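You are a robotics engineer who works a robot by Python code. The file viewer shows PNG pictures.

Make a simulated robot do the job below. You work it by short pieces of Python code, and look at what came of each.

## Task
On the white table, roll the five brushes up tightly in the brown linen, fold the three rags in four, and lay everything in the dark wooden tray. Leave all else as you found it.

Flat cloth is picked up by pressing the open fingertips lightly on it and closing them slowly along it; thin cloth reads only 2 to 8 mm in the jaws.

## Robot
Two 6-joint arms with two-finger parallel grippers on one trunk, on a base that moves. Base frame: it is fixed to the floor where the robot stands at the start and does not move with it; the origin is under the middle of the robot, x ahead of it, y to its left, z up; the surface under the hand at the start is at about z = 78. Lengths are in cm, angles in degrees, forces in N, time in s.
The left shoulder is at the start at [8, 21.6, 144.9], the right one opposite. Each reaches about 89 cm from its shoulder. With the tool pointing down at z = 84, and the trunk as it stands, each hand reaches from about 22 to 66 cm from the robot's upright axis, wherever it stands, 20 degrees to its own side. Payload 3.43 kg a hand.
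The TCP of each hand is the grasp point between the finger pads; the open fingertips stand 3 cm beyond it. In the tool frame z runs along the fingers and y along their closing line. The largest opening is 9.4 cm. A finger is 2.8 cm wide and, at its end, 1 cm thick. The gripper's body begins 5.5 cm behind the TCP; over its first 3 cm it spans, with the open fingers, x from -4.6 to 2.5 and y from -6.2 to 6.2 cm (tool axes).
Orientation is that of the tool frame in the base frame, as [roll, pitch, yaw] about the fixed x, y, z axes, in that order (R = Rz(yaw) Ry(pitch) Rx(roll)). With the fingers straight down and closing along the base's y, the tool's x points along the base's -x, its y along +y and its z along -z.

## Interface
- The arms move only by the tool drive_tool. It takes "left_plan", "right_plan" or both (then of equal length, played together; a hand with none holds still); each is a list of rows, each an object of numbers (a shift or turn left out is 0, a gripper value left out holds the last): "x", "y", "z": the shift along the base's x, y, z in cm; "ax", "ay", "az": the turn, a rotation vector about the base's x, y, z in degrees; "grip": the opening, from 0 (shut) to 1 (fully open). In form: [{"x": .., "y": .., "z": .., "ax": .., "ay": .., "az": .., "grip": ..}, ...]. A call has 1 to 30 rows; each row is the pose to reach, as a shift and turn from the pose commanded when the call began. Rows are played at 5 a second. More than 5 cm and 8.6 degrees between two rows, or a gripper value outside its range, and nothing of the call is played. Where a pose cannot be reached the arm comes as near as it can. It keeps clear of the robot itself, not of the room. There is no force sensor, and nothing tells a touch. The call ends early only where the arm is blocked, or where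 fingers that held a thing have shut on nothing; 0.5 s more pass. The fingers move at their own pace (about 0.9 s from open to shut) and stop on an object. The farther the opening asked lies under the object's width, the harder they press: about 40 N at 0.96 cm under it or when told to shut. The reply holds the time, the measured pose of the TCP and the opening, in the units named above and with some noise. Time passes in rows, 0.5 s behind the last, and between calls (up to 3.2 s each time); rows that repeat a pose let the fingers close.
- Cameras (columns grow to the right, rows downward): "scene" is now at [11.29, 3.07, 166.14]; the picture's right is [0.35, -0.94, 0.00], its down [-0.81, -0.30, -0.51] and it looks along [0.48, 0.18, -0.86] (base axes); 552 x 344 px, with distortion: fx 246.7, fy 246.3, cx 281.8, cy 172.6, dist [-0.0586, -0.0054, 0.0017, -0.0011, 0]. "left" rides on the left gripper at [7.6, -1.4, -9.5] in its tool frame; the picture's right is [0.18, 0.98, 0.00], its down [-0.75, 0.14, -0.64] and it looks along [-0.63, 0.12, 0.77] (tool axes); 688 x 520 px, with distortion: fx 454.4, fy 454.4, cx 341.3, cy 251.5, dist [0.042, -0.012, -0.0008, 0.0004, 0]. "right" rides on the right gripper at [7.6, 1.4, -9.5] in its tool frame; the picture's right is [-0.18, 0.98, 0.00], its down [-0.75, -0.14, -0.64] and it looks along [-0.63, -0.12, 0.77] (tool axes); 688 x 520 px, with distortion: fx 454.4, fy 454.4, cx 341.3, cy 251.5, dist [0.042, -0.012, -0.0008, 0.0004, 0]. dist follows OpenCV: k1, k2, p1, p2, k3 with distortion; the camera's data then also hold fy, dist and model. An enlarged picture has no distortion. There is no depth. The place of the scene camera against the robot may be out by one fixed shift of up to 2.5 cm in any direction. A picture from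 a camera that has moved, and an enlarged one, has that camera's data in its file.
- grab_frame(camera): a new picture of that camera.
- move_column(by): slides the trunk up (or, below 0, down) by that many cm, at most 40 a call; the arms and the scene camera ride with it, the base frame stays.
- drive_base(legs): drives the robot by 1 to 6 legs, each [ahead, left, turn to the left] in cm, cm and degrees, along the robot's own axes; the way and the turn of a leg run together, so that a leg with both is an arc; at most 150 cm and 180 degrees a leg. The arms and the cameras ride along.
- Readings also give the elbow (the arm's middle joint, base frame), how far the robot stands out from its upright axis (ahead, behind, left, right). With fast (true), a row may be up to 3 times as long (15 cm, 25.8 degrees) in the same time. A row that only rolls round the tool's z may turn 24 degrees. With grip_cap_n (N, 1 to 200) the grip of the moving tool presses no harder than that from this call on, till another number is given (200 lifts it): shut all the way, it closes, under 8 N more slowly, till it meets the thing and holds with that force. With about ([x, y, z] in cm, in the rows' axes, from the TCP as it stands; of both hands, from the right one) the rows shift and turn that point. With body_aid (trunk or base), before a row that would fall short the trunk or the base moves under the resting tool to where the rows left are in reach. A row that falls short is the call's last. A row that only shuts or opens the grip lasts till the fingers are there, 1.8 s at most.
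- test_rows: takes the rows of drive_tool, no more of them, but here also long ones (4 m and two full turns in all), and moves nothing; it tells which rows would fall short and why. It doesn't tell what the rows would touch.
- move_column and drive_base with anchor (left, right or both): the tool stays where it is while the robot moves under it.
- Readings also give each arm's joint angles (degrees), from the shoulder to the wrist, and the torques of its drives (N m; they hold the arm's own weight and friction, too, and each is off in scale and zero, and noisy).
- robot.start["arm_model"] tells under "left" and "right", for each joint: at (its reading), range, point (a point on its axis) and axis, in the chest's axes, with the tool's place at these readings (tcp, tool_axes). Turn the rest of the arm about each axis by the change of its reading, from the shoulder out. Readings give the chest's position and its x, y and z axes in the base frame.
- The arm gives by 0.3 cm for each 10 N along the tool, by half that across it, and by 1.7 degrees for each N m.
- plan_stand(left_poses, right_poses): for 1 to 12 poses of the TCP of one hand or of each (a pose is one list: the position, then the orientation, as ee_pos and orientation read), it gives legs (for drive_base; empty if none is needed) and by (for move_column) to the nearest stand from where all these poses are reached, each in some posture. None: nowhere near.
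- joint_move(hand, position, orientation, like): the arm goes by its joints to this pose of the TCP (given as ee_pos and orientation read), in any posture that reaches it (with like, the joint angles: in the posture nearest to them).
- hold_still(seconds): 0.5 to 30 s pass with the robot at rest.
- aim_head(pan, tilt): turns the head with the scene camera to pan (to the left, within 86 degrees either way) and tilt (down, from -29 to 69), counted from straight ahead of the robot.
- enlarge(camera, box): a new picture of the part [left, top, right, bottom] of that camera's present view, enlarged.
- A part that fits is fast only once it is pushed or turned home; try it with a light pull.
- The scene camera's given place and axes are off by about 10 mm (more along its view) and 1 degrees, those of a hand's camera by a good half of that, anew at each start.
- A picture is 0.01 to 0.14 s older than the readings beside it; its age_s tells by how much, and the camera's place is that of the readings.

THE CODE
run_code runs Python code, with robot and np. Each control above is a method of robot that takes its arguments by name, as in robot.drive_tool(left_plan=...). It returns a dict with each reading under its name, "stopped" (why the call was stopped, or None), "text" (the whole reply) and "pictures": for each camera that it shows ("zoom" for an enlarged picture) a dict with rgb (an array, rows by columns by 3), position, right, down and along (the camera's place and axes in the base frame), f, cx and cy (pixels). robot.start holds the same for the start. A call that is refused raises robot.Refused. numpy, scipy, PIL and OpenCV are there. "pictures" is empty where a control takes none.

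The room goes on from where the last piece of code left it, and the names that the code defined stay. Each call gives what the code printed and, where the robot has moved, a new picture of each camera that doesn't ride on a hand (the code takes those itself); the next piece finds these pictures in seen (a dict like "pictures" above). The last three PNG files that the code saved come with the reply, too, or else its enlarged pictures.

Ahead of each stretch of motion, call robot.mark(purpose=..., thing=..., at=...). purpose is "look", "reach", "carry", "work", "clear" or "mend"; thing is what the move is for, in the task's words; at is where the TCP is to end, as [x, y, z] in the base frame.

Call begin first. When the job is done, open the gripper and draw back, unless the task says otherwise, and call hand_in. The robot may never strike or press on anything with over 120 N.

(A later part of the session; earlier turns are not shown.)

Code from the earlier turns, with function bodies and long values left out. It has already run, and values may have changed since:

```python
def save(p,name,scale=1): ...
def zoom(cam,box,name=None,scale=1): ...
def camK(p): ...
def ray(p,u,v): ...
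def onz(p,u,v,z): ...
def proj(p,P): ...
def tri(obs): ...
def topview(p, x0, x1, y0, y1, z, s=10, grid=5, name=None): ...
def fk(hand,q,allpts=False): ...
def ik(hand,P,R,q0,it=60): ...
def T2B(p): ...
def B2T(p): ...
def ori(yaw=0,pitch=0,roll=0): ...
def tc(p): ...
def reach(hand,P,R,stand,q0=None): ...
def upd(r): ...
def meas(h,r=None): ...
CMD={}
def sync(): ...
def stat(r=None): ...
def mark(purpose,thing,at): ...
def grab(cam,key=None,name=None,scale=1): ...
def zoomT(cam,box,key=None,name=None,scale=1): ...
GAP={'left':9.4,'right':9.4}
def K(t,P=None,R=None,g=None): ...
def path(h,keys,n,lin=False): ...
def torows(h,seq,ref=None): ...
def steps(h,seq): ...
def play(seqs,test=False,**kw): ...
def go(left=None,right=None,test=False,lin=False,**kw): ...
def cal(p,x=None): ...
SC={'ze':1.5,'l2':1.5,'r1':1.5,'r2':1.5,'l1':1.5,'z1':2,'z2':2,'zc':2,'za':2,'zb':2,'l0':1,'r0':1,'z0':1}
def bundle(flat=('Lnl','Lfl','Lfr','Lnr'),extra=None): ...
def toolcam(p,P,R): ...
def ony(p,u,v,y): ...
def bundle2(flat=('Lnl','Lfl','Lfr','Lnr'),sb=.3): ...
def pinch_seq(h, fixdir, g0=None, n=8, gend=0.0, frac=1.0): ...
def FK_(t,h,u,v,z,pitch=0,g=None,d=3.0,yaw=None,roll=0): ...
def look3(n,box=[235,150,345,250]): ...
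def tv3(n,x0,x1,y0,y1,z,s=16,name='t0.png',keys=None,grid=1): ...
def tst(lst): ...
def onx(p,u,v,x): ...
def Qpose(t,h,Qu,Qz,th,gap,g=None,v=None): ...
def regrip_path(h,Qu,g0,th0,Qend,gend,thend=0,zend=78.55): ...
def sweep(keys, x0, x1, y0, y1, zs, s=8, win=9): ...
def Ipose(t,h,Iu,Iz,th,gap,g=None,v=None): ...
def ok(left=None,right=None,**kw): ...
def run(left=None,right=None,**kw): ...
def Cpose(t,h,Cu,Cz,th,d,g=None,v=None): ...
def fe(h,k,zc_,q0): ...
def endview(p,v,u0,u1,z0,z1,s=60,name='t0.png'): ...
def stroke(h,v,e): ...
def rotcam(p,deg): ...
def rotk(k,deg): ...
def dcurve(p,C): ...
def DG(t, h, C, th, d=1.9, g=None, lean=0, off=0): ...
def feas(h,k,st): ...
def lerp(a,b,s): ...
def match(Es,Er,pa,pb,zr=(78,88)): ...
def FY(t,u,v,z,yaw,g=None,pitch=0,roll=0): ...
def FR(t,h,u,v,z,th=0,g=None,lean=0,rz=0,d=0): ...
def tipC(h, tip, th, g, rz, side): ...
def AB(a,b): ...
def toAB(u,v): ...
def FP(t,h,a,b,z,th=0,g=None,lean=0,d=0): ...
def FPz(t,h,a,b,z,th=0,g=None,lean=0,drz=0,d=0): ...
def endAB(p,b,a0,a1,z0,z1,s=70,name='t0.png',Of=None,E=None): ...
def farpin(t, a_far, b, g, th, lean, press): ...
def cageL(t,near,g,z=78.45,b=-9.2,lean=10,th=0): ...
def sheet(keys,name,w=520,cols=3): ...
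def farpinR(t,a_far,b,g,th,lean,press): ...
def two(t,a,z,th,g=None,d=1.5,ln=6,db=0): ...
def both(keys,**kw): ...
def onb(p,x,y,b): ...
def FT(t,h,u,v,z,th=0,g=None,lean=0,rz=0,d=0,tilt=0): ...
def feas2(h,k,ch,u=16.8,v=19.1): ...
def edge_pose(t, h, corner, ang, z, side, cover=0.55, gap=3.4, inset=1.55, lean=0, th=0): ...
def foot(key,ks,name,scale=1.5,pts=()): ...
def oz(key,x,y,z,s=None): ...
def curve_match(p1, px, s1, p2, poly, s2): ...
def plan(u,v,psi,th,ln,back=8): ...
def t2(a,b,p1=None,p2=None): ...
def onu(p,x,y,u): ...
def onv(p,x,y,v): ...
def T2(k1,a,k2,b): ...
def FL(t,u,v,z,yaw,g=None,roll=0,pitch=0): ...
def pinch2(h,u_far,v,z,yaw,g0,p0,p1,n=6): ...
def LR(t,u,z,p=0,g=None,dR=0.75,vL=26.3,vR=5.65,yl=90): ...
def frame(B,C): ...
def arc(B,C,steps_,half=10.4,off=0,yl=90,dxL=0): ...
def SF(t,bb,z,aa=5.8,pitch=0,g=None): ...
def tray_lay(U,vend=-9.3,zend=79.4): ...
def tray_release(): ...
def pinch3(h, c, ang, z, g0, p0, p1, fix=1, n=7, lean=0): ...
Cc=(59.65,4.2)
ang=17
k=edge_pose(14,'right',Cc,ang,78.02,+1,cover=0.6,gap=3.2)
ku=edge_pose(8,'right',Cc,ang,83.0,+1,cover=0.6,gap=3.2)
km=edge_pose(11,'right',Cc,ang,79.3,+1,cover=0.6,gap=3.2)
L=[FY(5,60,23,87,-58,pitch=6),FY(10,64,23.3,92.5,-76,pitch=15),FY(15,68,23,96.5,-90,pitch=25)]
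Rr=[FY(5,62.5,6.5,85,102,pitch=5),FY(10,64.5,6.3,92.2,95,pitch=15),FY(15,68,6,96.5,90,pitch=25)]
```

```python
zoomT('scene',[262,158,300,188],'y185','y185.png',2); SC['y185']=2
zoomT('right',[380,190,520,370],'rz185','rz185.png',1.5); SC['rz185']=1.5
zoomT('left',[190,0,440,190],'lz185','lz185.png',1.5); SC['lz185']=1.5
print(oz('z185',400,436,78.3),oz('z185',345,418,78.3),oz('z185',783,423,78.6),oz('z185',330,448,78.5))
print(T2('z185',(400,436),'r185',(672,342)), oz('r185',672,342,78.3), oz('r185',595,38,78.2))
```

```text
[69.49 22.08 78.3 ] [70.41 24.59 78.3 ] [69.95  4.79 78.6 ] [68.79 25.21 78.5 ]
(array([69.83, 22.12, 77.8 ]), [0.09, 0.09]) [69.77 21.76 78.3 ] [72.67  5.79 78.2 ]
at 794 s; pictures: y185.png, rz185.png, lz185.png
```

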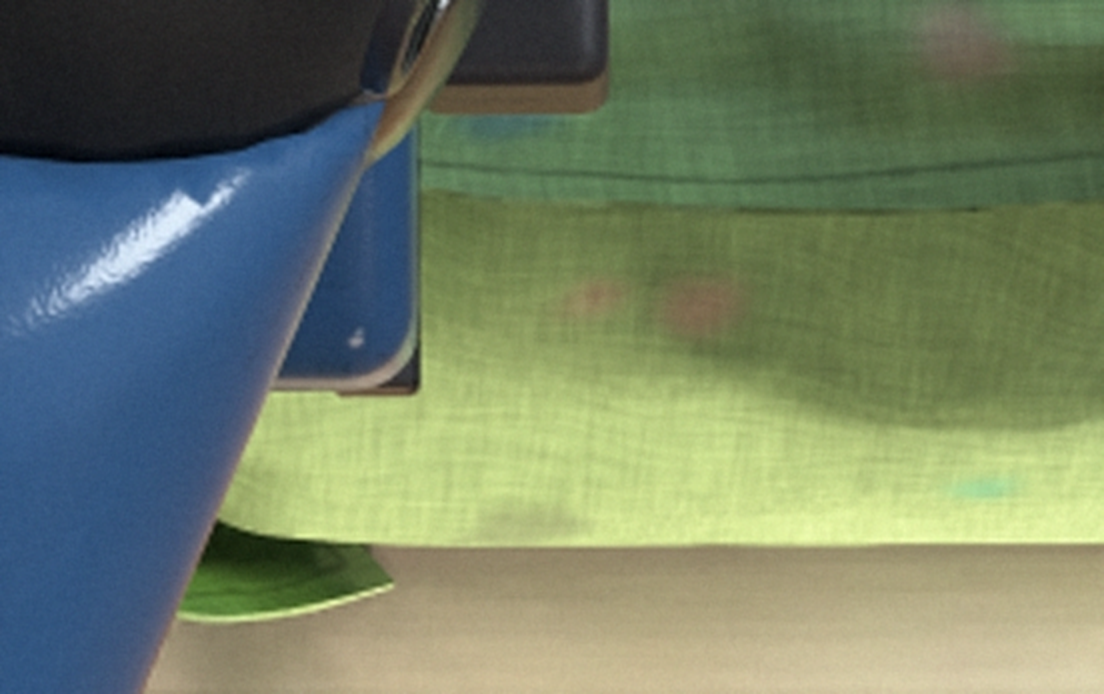

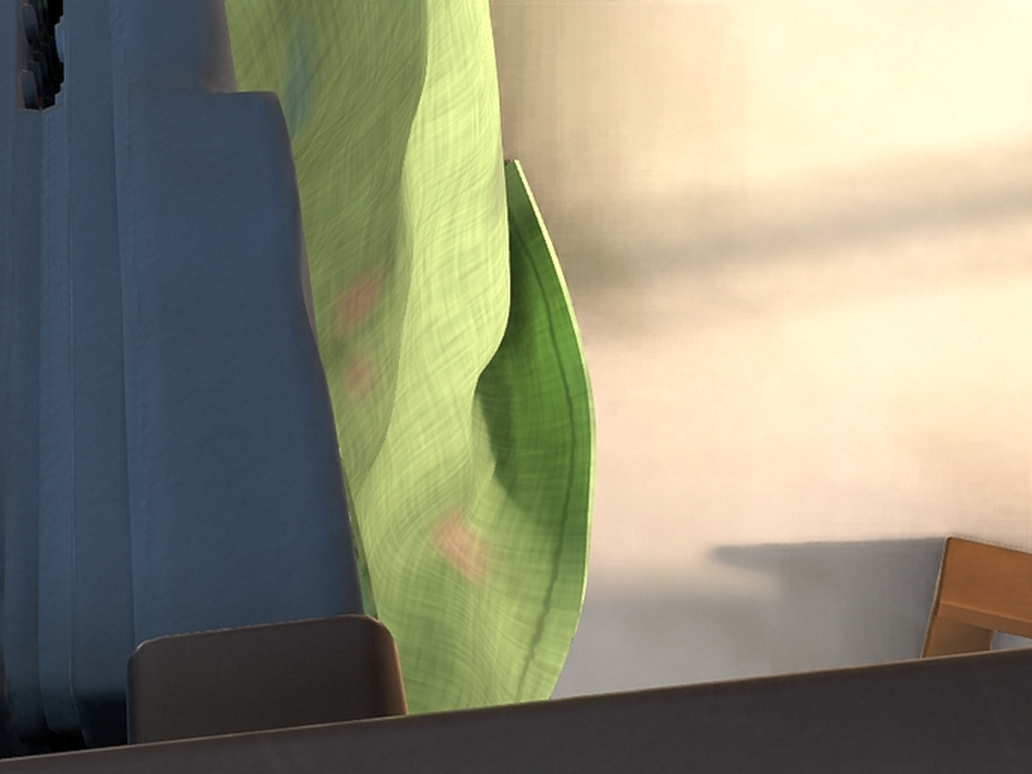

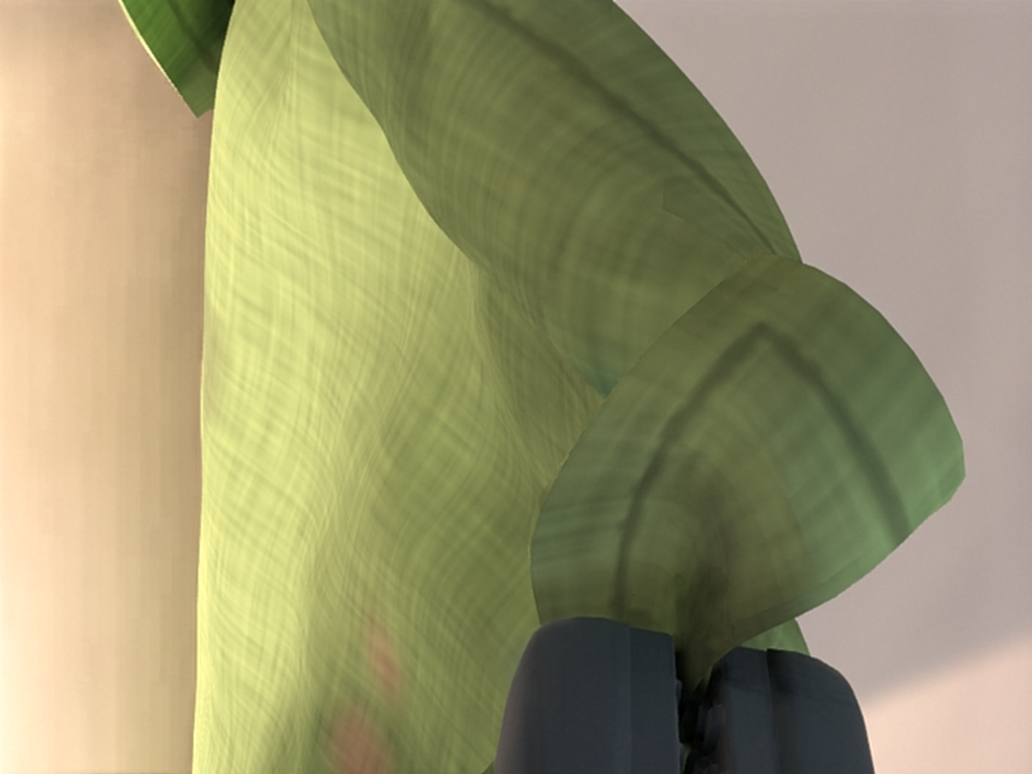

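```python
def both(t,u,z,pitch,vc=14.5,W=17.0,g=None):
    return FY(t,u,vc+W/2,z,-90,pitch=pitch,g=g),FY(t,u,vc-W/2,z,90,pitch=pitch,g=g)
ks=[both(4,66,100.3,32),both(10,57.5,101,40,vc=15)]
L=[k[0] for k in ks]; Rr=[k[1] for k in ks]
print(ok(L,Rr))
mark('work','green rag',Rr[-1]['P'])
run(L,Rr); stat()
look3(186,[240,140,345,225])
```

```text
True
left [ 55.54  23.51 103.42] zax [ 0.64 -0.   -0.77] xax [0. 1. 0.] gap 0.19 q [-44 -10   0 138 -27 -96 -56] tq [-0.56, 5.56, 0.37, 8.46, -0.53, 0.82, -0.01]
right [ 55.51   6.53 103.41] zax [ 0.64  0.   -0.77] xax [ 0. -1. -0.] gap 0.19 q [-27 -19   0 145 -17 -90 -69] tq [0.92, 2.18, -0.93, 6.09, -0.24, 0.64, -0.02]
t 796.7 stopped None chest [ 16.75  19.11 138.92] [12.09, 22.26, 12.7]
at 798 s; pictures: scene, l186.png, r186.png, z186.png
```

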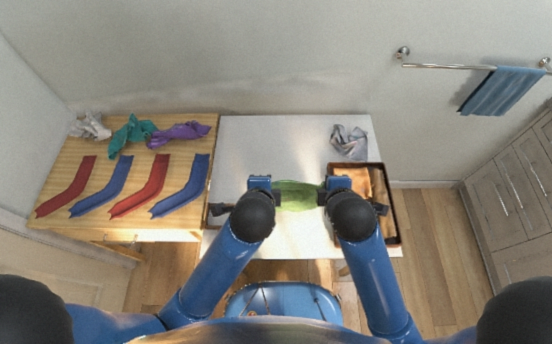

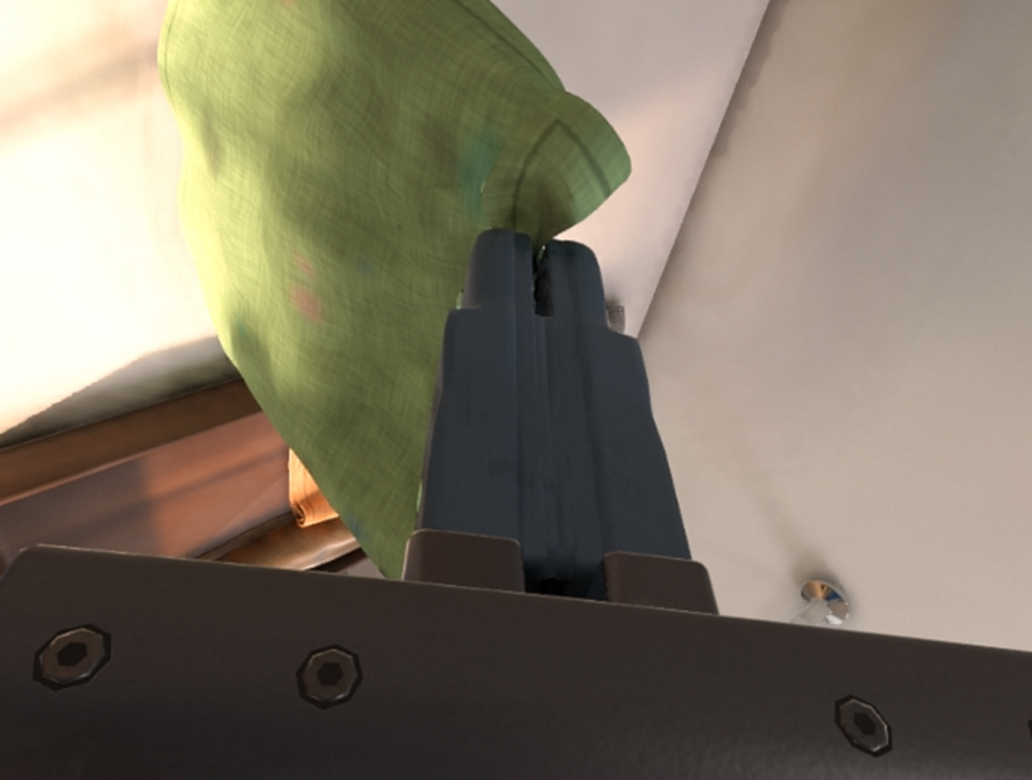

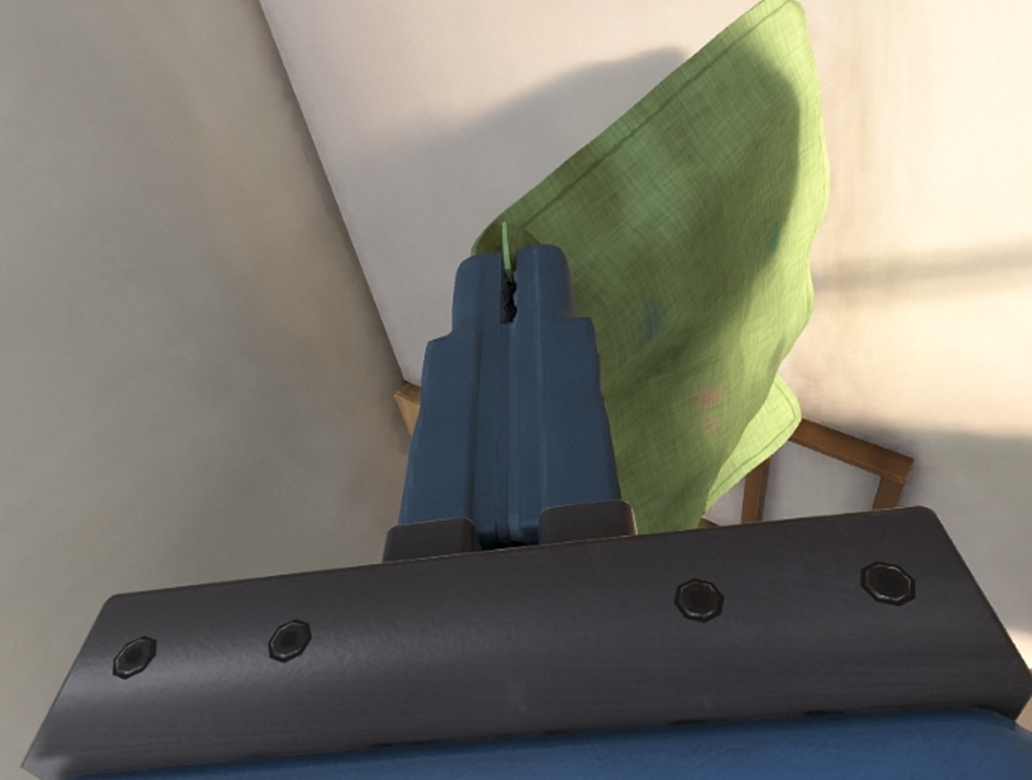

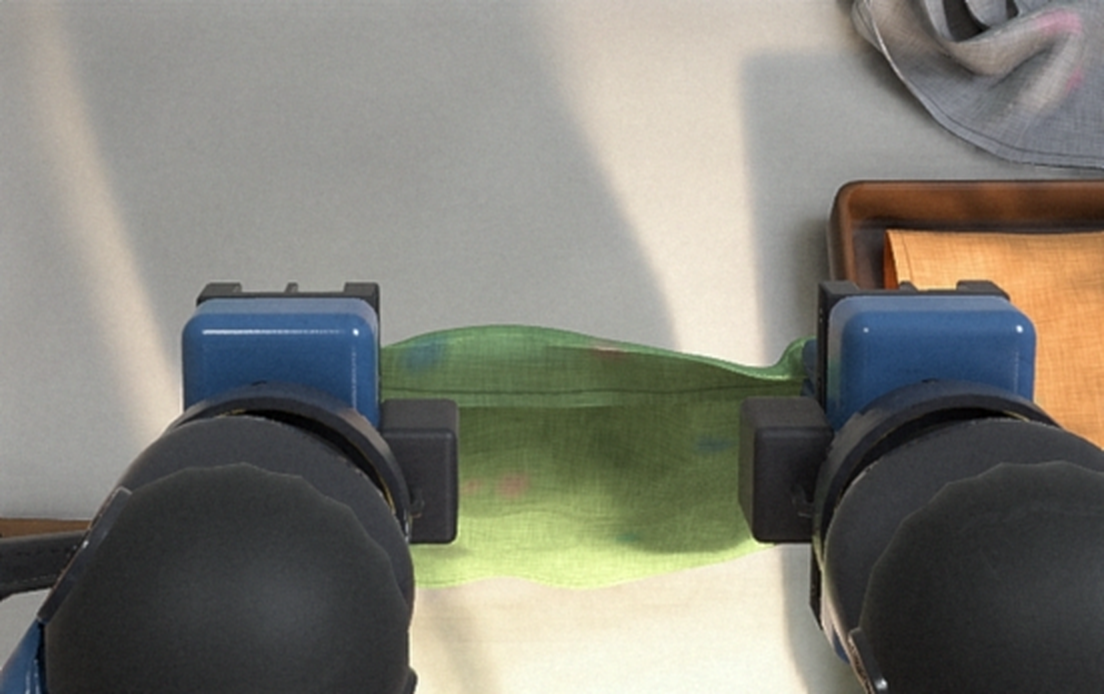

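```python
ks=[both(3,60,99.3,38,vc=15),both(6,63.5,97.3,35,vc=15),both(9,67.5,94.6,31,vc=15),both(13,72.5,90,25,vc=15),both(18,77.5,84.8,20,vc=15)]
L=[k[0] for k in ks]; Rr=[k[1] for k in ks]
mark('work','green rag',Rr[-1]['P'])
run(L,Rr); stat()
look3(187,[240,130,345,215])
```

```text
left [76.49 23.47 87.73] zax [ 0.34 -0.   -0.94] xax [ 0.  1. -0.] gap 0.19 q [-21  20   0  78  -7 -79 -69] tq [0.01, 14.04, -0.08, 8.84, -0.01, 0.37, -0.04]
right [76.46  6.57 87.7 ] zax [ 0.34 -0.   -0.94] xax [ 0. -1.  0.] gap 0.16 q [-11  16   0  84  -4 -80 -79] tq [0.47, 12.53, -0.78, 6.76, -0.11, 0.29, 0.02]
t 802.1 stopped None chest [ 16.81  19.1  138.92] [12.09, 22.26, 12.7]
at 802 s; pictures: scene, l187.png, r187.png, z187.png
```

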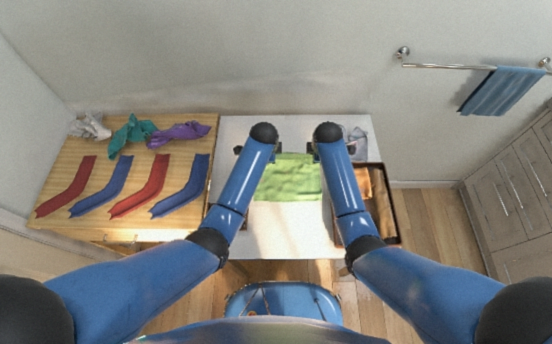

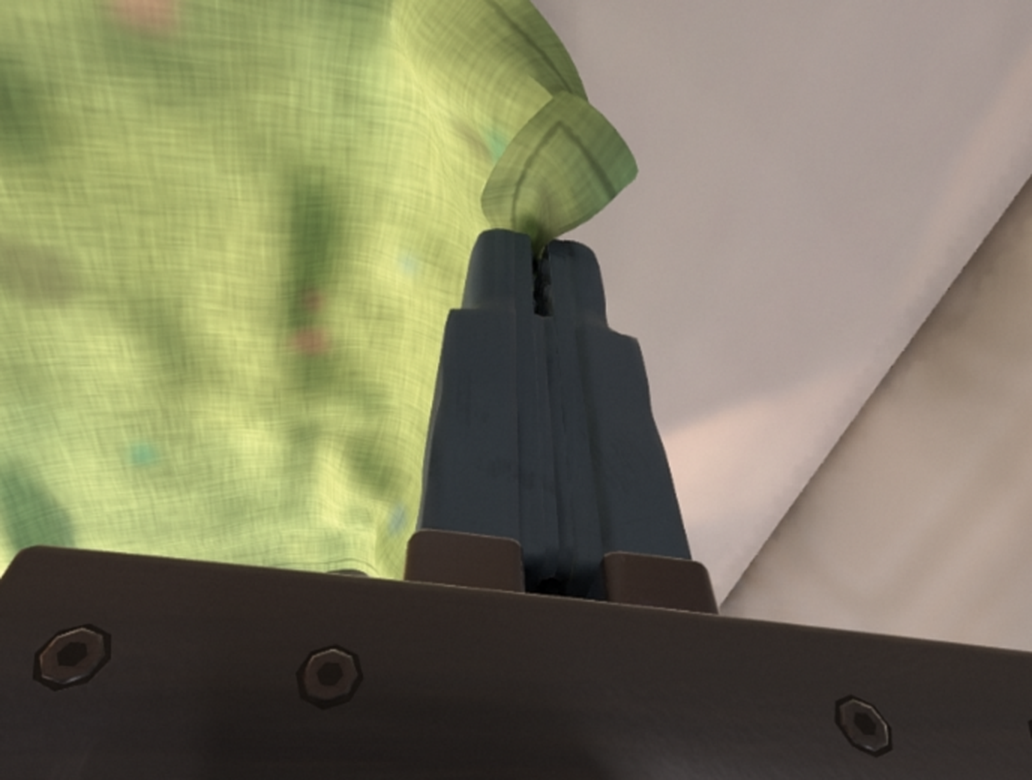

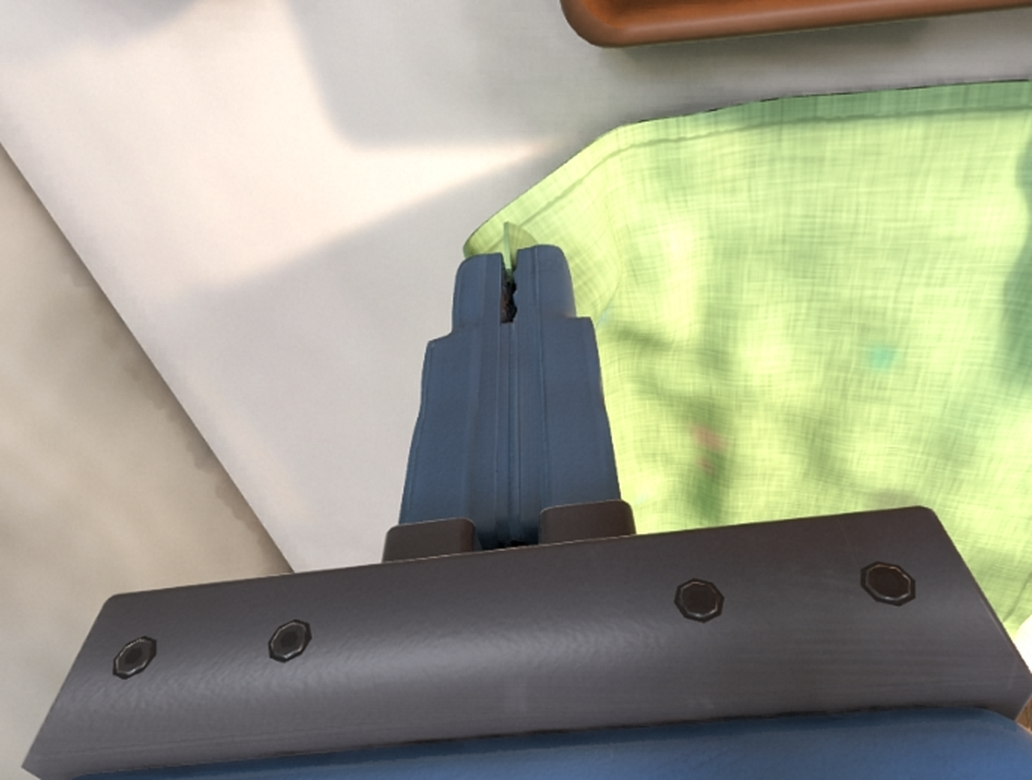

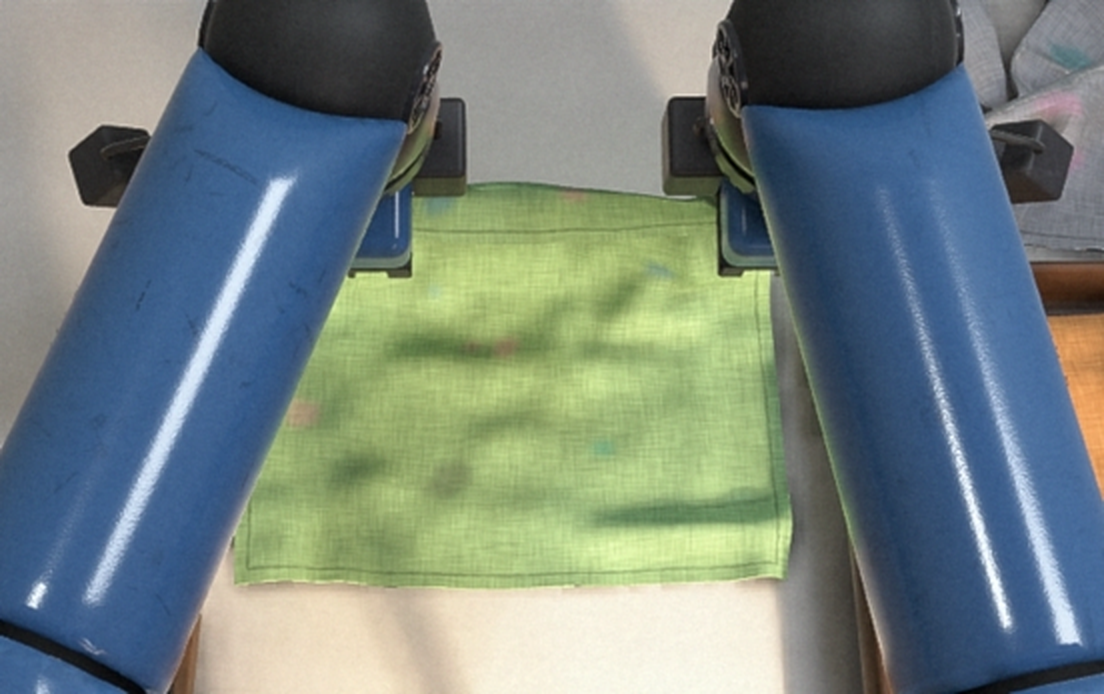

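```python
Bq=oz('z187',235,583,78.25); Aq=oz('z187',783,578,78.25)
print(Bq,Aq,np.linalg.norm(Bq-Aq),oz('z187',500,587,78.25),oz('z187',790,500,78.3),oz('z187',775,330,78.2))
print(oz('r187',1030,80,78.2),oz('r187',800,96,78.2),oz('r187',640,122,78.2))
M,a,b,ang=frame(Bq,Aq); W=np.linalg.norm((Bq-Aq)[:2]); print(M,ang,W)
for h in ['left','right']:
    P,R=CMD[h]; tip=P+3*R[:,2]; print(h,(tip[:2]-M)@a,(tip[:2]-M)@b)
```

```text
[62.39 29.14 78.25] [62.58  5.3  78.25] 23.83974919146832 [62.19 17.61 78.25] [66.28  4.72 78.3 ] [75.    4.72 78.2 ]
[67.44  4.71 78.2 ] [72.07  4.73 78.2 ] [76.06  5.16 78.2 ]
[62.49 17.22] 0.45370856698244194 23.83974919146832
left 15.061770200537797 6.156781992640637
right 14.927153565673303 -10.842685009639691
at 802 s; pictures: none, as the robot has not moved
```

```python
Bq=np.array([62.4,29.1,78.25]); Aq=np.array([62.55,5.15,78.25])
L,Rr=arc(Bq,Aq,[(4,12,85.0,16),(9,7.2,83.2,11),(13,4.7,80.6,5),(16,3.8,78.8,0)],half=8.5,off=-1.8,yl=-90)
mark('work','green rag',Rr[-1]['P'])
run(L,Rr); stat()
look3(188,[240,140,345,225])
```

```text
left [66.32 23.81 81.9 ] zax [ 0. -0. -1.] xax [-0.  1. -0.] gap 0.19 q [-22  15   0  78   0 -92 -68] tq [-0.4, 12.38, 0.47, 8.24, 0.04, -0.11, -0.06]
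right [66.35  6.87 81.89] zax [ 0. -0. -1.] xax [ 0.01 -1.    0.  ] gap 0.16 q [-13  11   0  82   0 -94 -78] tq [0.58, 11.18, -0.9, 5.93, 0.02, -0.17, 0.01]
t 805.6 stopped None chest [ 16.81  19.1  138.92] [12.09, 22.26, 12.7]
at 806 s; pictures: scene, l188.png, r188.png, z188.png
```

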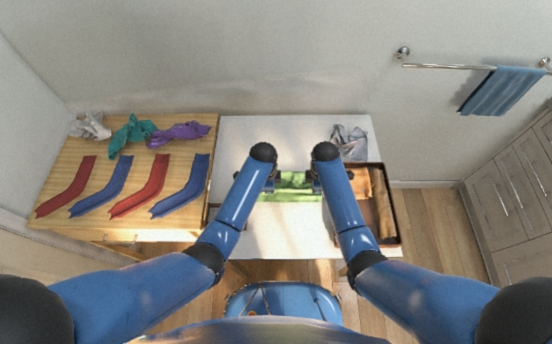

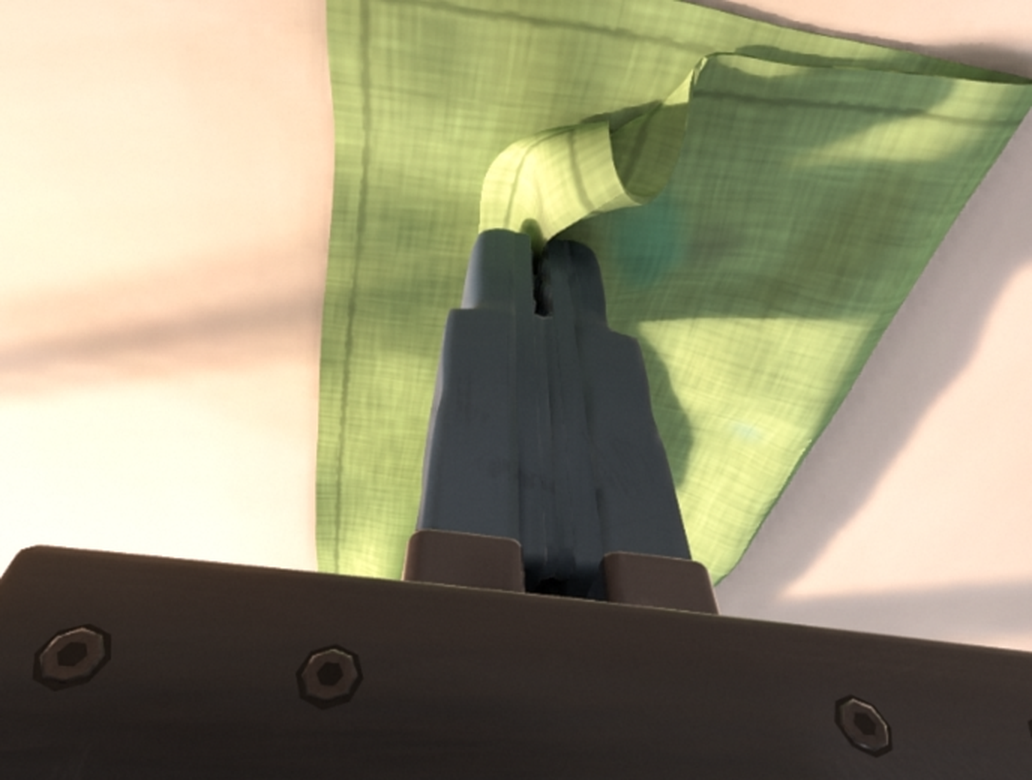

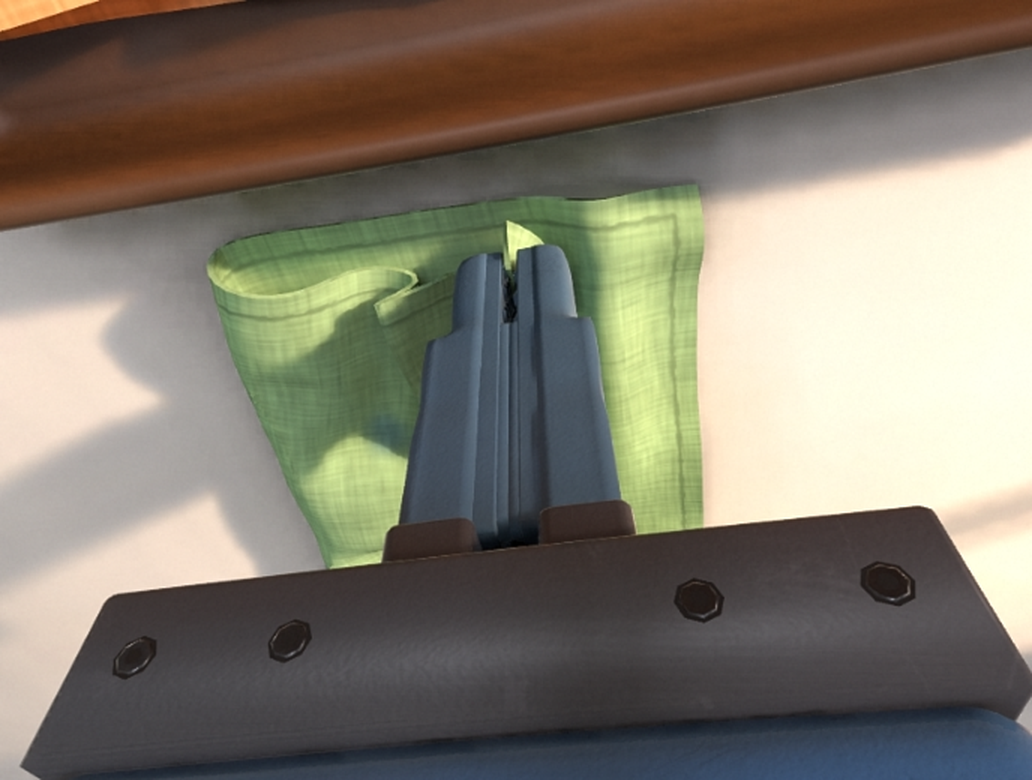

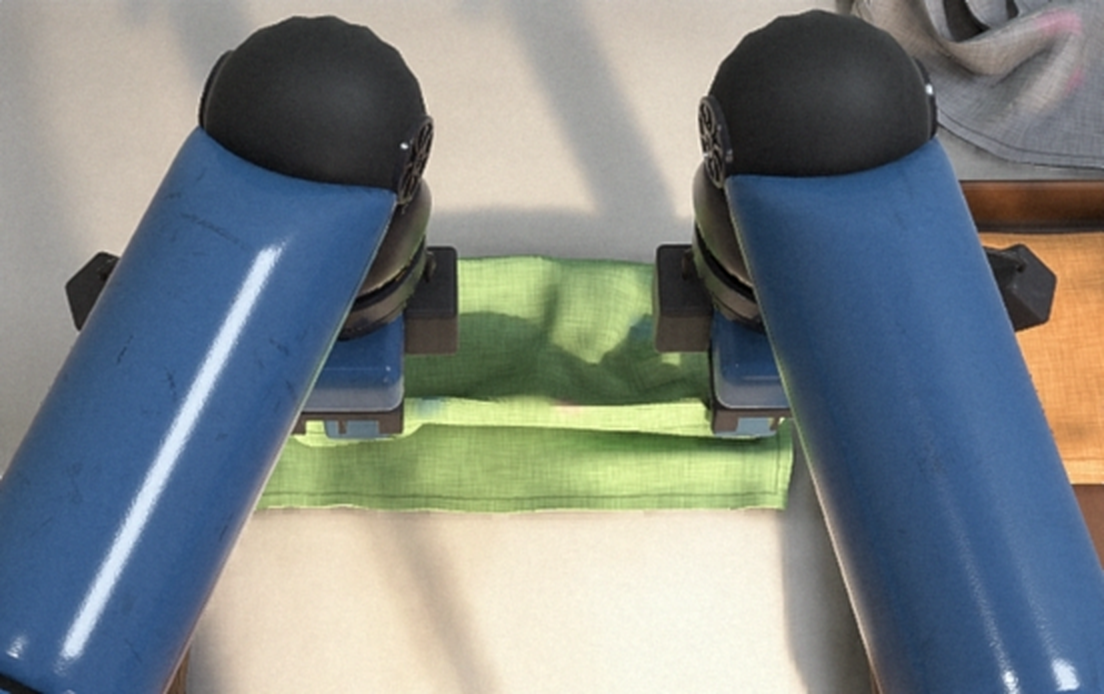

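```python
for n,px,z in [('A',(697,185),78.2),('foldR',(208,265),78.7),('e1',(260,297),79.2),('e2',(370,268),78.6),('e3',(415,278),78.8),('e4',(378,305),79.3),('e5',(385,322),79.6),('fold2',(330,565),78.8)]: print(n,oz('r188',*px,z))
for n,px,z in [('nearL',(328,5),78.2),('nearL2',(318,560),78.2),('foldL',(1032,85),78.4),('fold2',(880,340),78.7),('fold3',(720,580),78.7),('e',(708,55),78.5),('e2',(640,203),79.5),('e3',(608,122),79.2),('bl',(690,0),78.2)]: print(n,oz('l188',*px,z))
for px in [(470,258),(540,257),(650,264)]: print('z',oz('z188',*px,78.8))
for px in [(300,508),(500,513),(783,508)]: print('z',oz('z188',*px,78.25))
zoomT('left',[280,0,520,180],'lz188','lz188.png',1.5); SC['lz188']=1.5
zoomT('right',[120,100,380,295],'rz188','rz188.png',1.5); SC['rz188']=1.5
```

```text
A [62.21  5.06 78.2 ]
foldR [73.04  4.84 78.7 ]
e1 [71.99  5.55 79.2 ]
e2 [69.56  5.58 78.6 ]
e3 [68.58  5.89 78.8 ]
e4 [69.44  6.13 79.3 ]
e5 [69.32  6.41 79.6 ]
fold2 [74.18 16.   78.8 ]
nearL [62.07 28.15 78.2 ]
nearL2 [62.1  12.49 78.2 ]
foldL [73.89 29.22 78.4 ]
fold2 [74.11 23.96 78.7 ]
fold3 [74.31 14.54 78.7 ]
e [68.29 28.7  78.5 ]
e2 [67.73 26.43 79.5 ]
e3 [66.83 27.58 79.2 ]
bl [67.78 29.36 78.2 ]
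z [74.19 18.91 78.8 ]
z [74.23 15.68 78.8 ]
z [73.85 10.63 78.8 ]
z [62.08 26.3  78.25]
z [61.83 17.62 78.25]
z [62.04  5.35 78.25]
at 806 s; pictures: lz188.png, rz188.png
```

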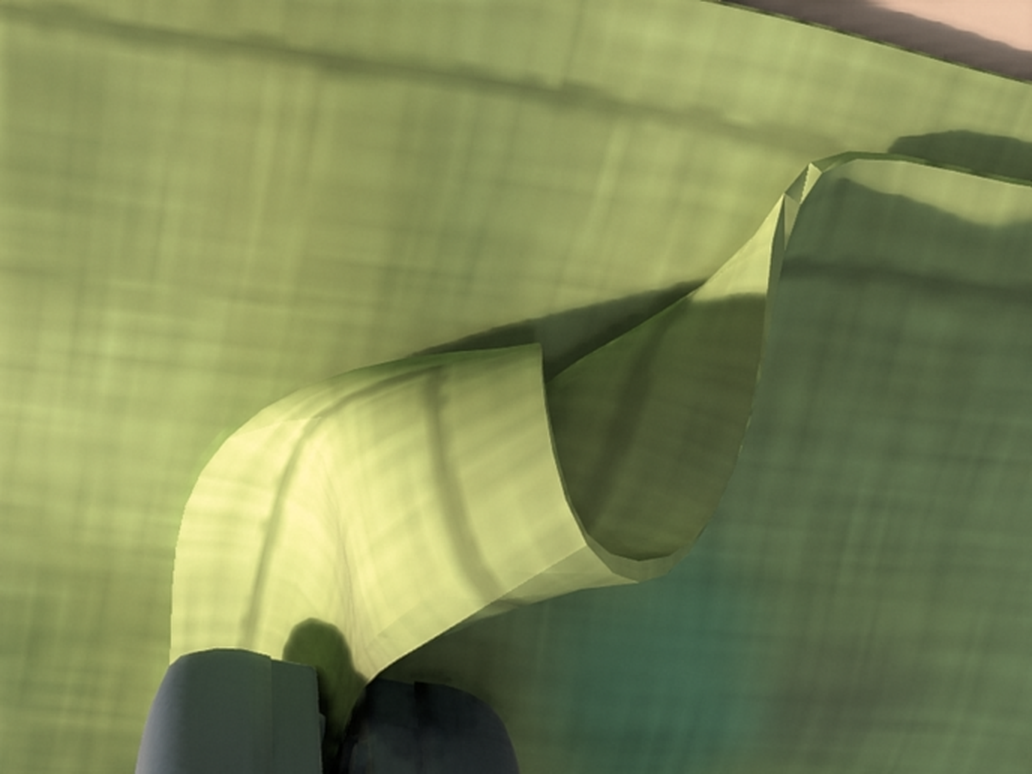

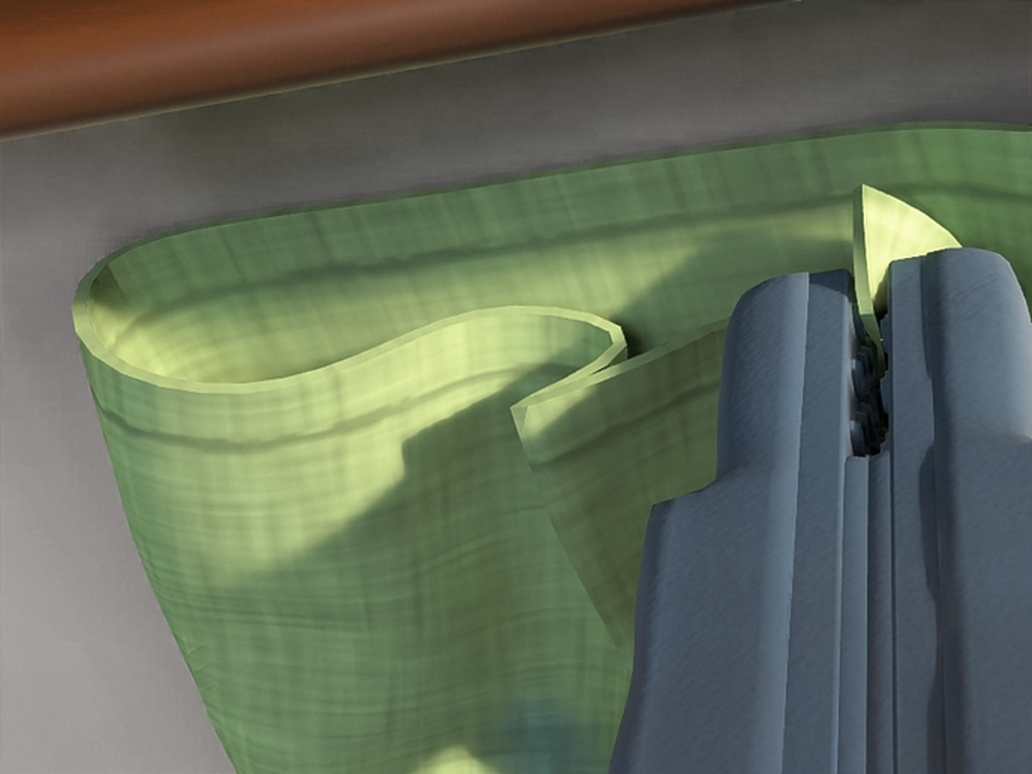

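```python
GAP['left']=0.19; GAP['right']=0.16
uL,uR=65.9,65.4; vL,vR=23.85,6.75
L=[FY(2,uL,vL,78.6,-90,g=0.19),FY(7,uL-1.6,vL,78.55,-90,g=3.4)]
Rr=[FY(2,uR,vR,78.6,90,g=0.16),FY(7,uR-1.6,vR,78.55,90,g=3.4)]
# keep the grip shut during the first two rows
GAP['left']=0;GAP['right']=0; L[0]['g']=0;Rr[0]['g']=0
sq={h:path(h,k,7,True) for h,k in (('left',L),('right',Rr))}
for h in sq:
    for i in range(2,7): sq[h][i]=(sq[h][i][0],sq[h][i][1],0.2+(3.4-0.2)*(i-1)/5)
mark('work','green rag',Rr[-1]['P'])
play(sq); stat()
look3(189,[240,140,345,225])
```

```text
left [64.29 23.84 81.61] zax [ 0.01 -0.   -1.  ] xax [ 0.01  1.   -0.  ] gap 3.38 q [-23  12   0  81   0 -93 -67] tq [-0.4, 12.04, 0.29, 7.98, 0.01, -0.01, -0.01]
right [63.76  6.8  81.66] zax [ 0.01 -0.   -1.  ] xax [-0. -1.  0.] gap 3.43 q [-13   7   0  88   0 -94 -76] tq [0.18, 9.58, -0.87, 5.93, -0.02, 0.05, 0.05]
t 807.9 stopped None chest [ 16.77  19.1  138.92] [12.09, 22.26, 12.7]
at 808 s; pictures: scene, l189.png, r189.png, z189.png
```

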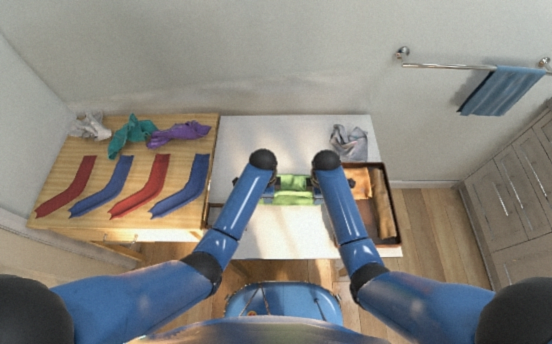

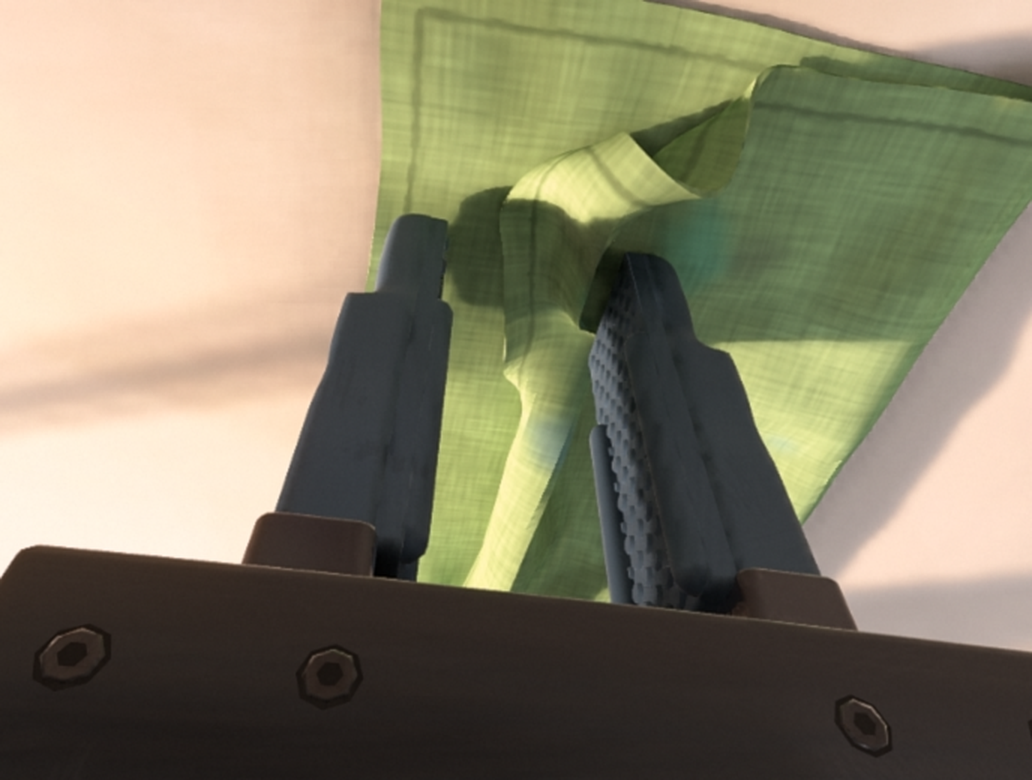

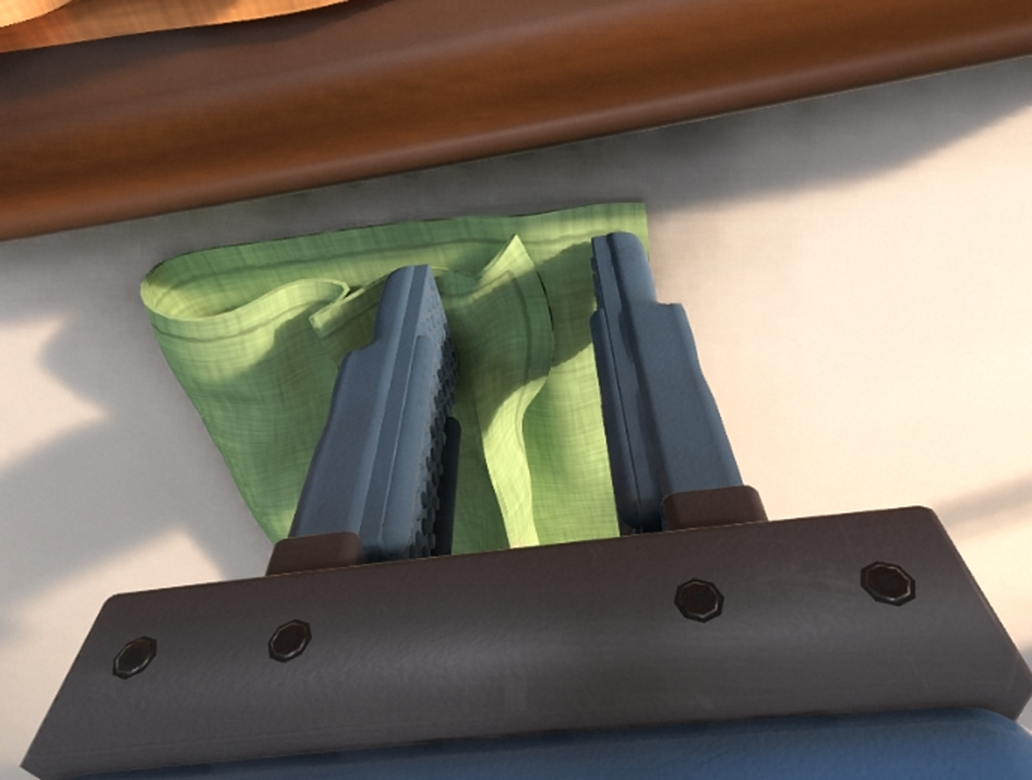

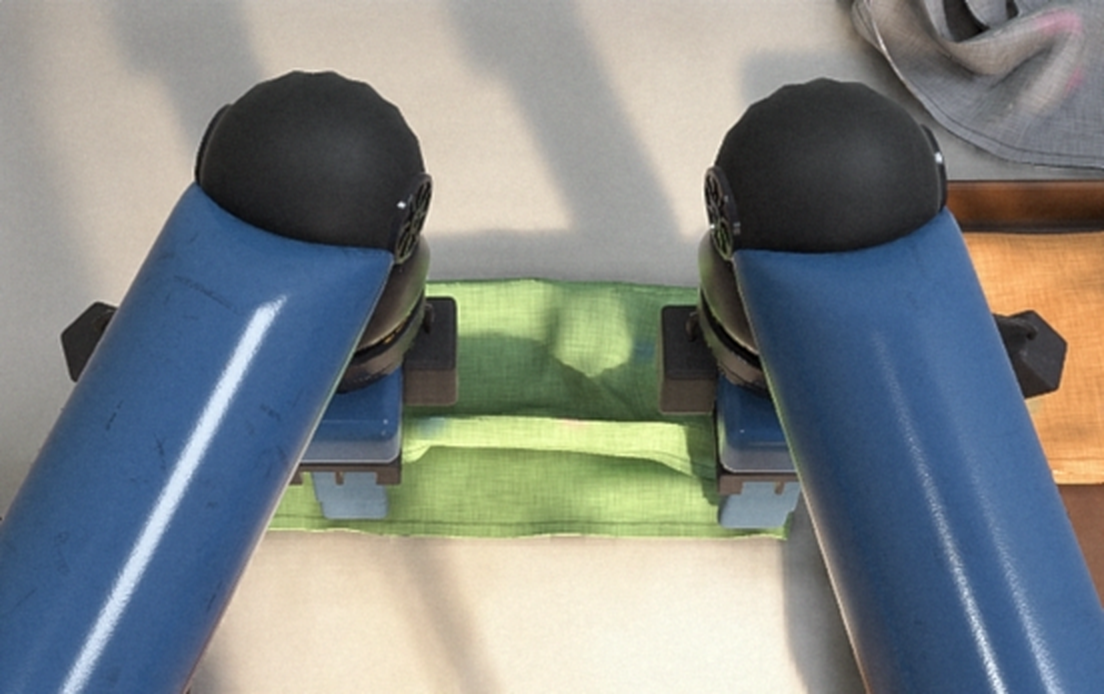

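```python
for px in [(505,200),(503,300),(505,370),(522,410),(497,500),(470,585)]: print('l edge',px,oz('l189',*px,78.3))
for px in [(517,235),(548,300),(550,370),(525,420),(540,545)]: print('r edge',px,oz('r189',*px,78.3))
for px in [(430,447),(520,446),(600,455),(670,462),(700,475)]: print('z edge',px,oz('z189',*px,78.3))
for px in [(300,530),(500,537),(783,538)]: print('z bottom',oz('z189',*px,78.25))
ridge=[(410,420),(480,416),(560,419),(640,423),(700,422)]
for px in [(575,430),(545,510),(512,590)]: print('ridge l',curve_match(cal('l189'),px,1.5,cal('z189'),ridge,2))
for px in [(483,420),(495,490),(512,548)]: print('ridge r',curve_match(cal('r189'),px,1.5,cal('z189'),ridge,2))
print('foldR',oz('r189',143,290,78.7),'A',oz('r189',645,202,78.2),'Bl',oz('l189',380,5,78.2))
print('flap',oz('l189',628,132,78.4),oz('l189',628,132,79.0),oz('l189',700,197,79.6),oz('l189',765,72,78.4))
zoomT('left',[300,20,540,300],'lz189','lz189.png',1.5); SC['lz189']=1.5
zoomT('right',[180,130,430,370],'rz189','rz189.png',1.5); SC['rz189']=1.5
```

```text
l edge (505, 200) [63.49 25.61 78.3 ]
l edge (503, 300) [63.86 23.37 78.3 ]
l edge (505, 370) [64.25 21.47 78.3 ]
l edge (522, 410) [64.88 20.3  78.3 ]
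l edge (497, 500) [64.87 16.84 78.3 ]
l edge (470, 585) [64.76 12.6  78.3 ]
r edge (517, 235) [63.58  5.29 78.3 ]
r edge (548, 300) [63.16  7.09 78.3 ]
r edge (550, 370) [63.42  9.21 78.3 ]
r edge (525, 420) [64.35 10.83 78.3 ]
r edge (540, 545) [64.81 16.43 78.3 ]
z edge (430, 447) [64.92 20.68 78.3 ]
z edge (520, 446) [64.96 16.71 78.3 ]
z edge (600, 455) [64.53 13.2  78.3 ]
z edge (670, 462) [64.19 10.14 78.3 ]
z edge (700, 475) [63.57  8.86 78.3 ]
z bottom [61.06 26.26 78.25]
z bottom [60.72 17.62 78.25]
z bottom [60.65  5.45 78.25]
ridge l (array([66.27, 19.98, 78.42]), np.float64(0.0), array([445.9 , 417.95]))
ridge l (array([65.95, 17.84, 79.27]), np.float64(0.0), array([494.36, 416.54]))
ridge l (array([65.94, 13.41, 78.84]), np.float64(0.0), array([594.87, 420.74]))
ridge r (array([65.14,  8.93, 80.19]), np.float64(0.1), array([700., 422.]))
ridge r (array([65.3 , 11.61, 79.98]), np.float64(0.0), array([637.95, 422.9 ]))
ridge r (array([65.19, 13.51, 80.45]), np.float64(0.0), array([594.87, 420.74]))
foldR [72.05  4.96 78.7 ] A [60.77  5.07 78.2 ] Bl [60.97 28.43 78.2 ]
flap [65.37 27.3  78.4 ] [65.22 27.51 79.  ] [66.59 26.88 79.6 ] [67.3  28.65 78.4 ]
at 808 s; pictures: lz189.png, rz189.png
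```

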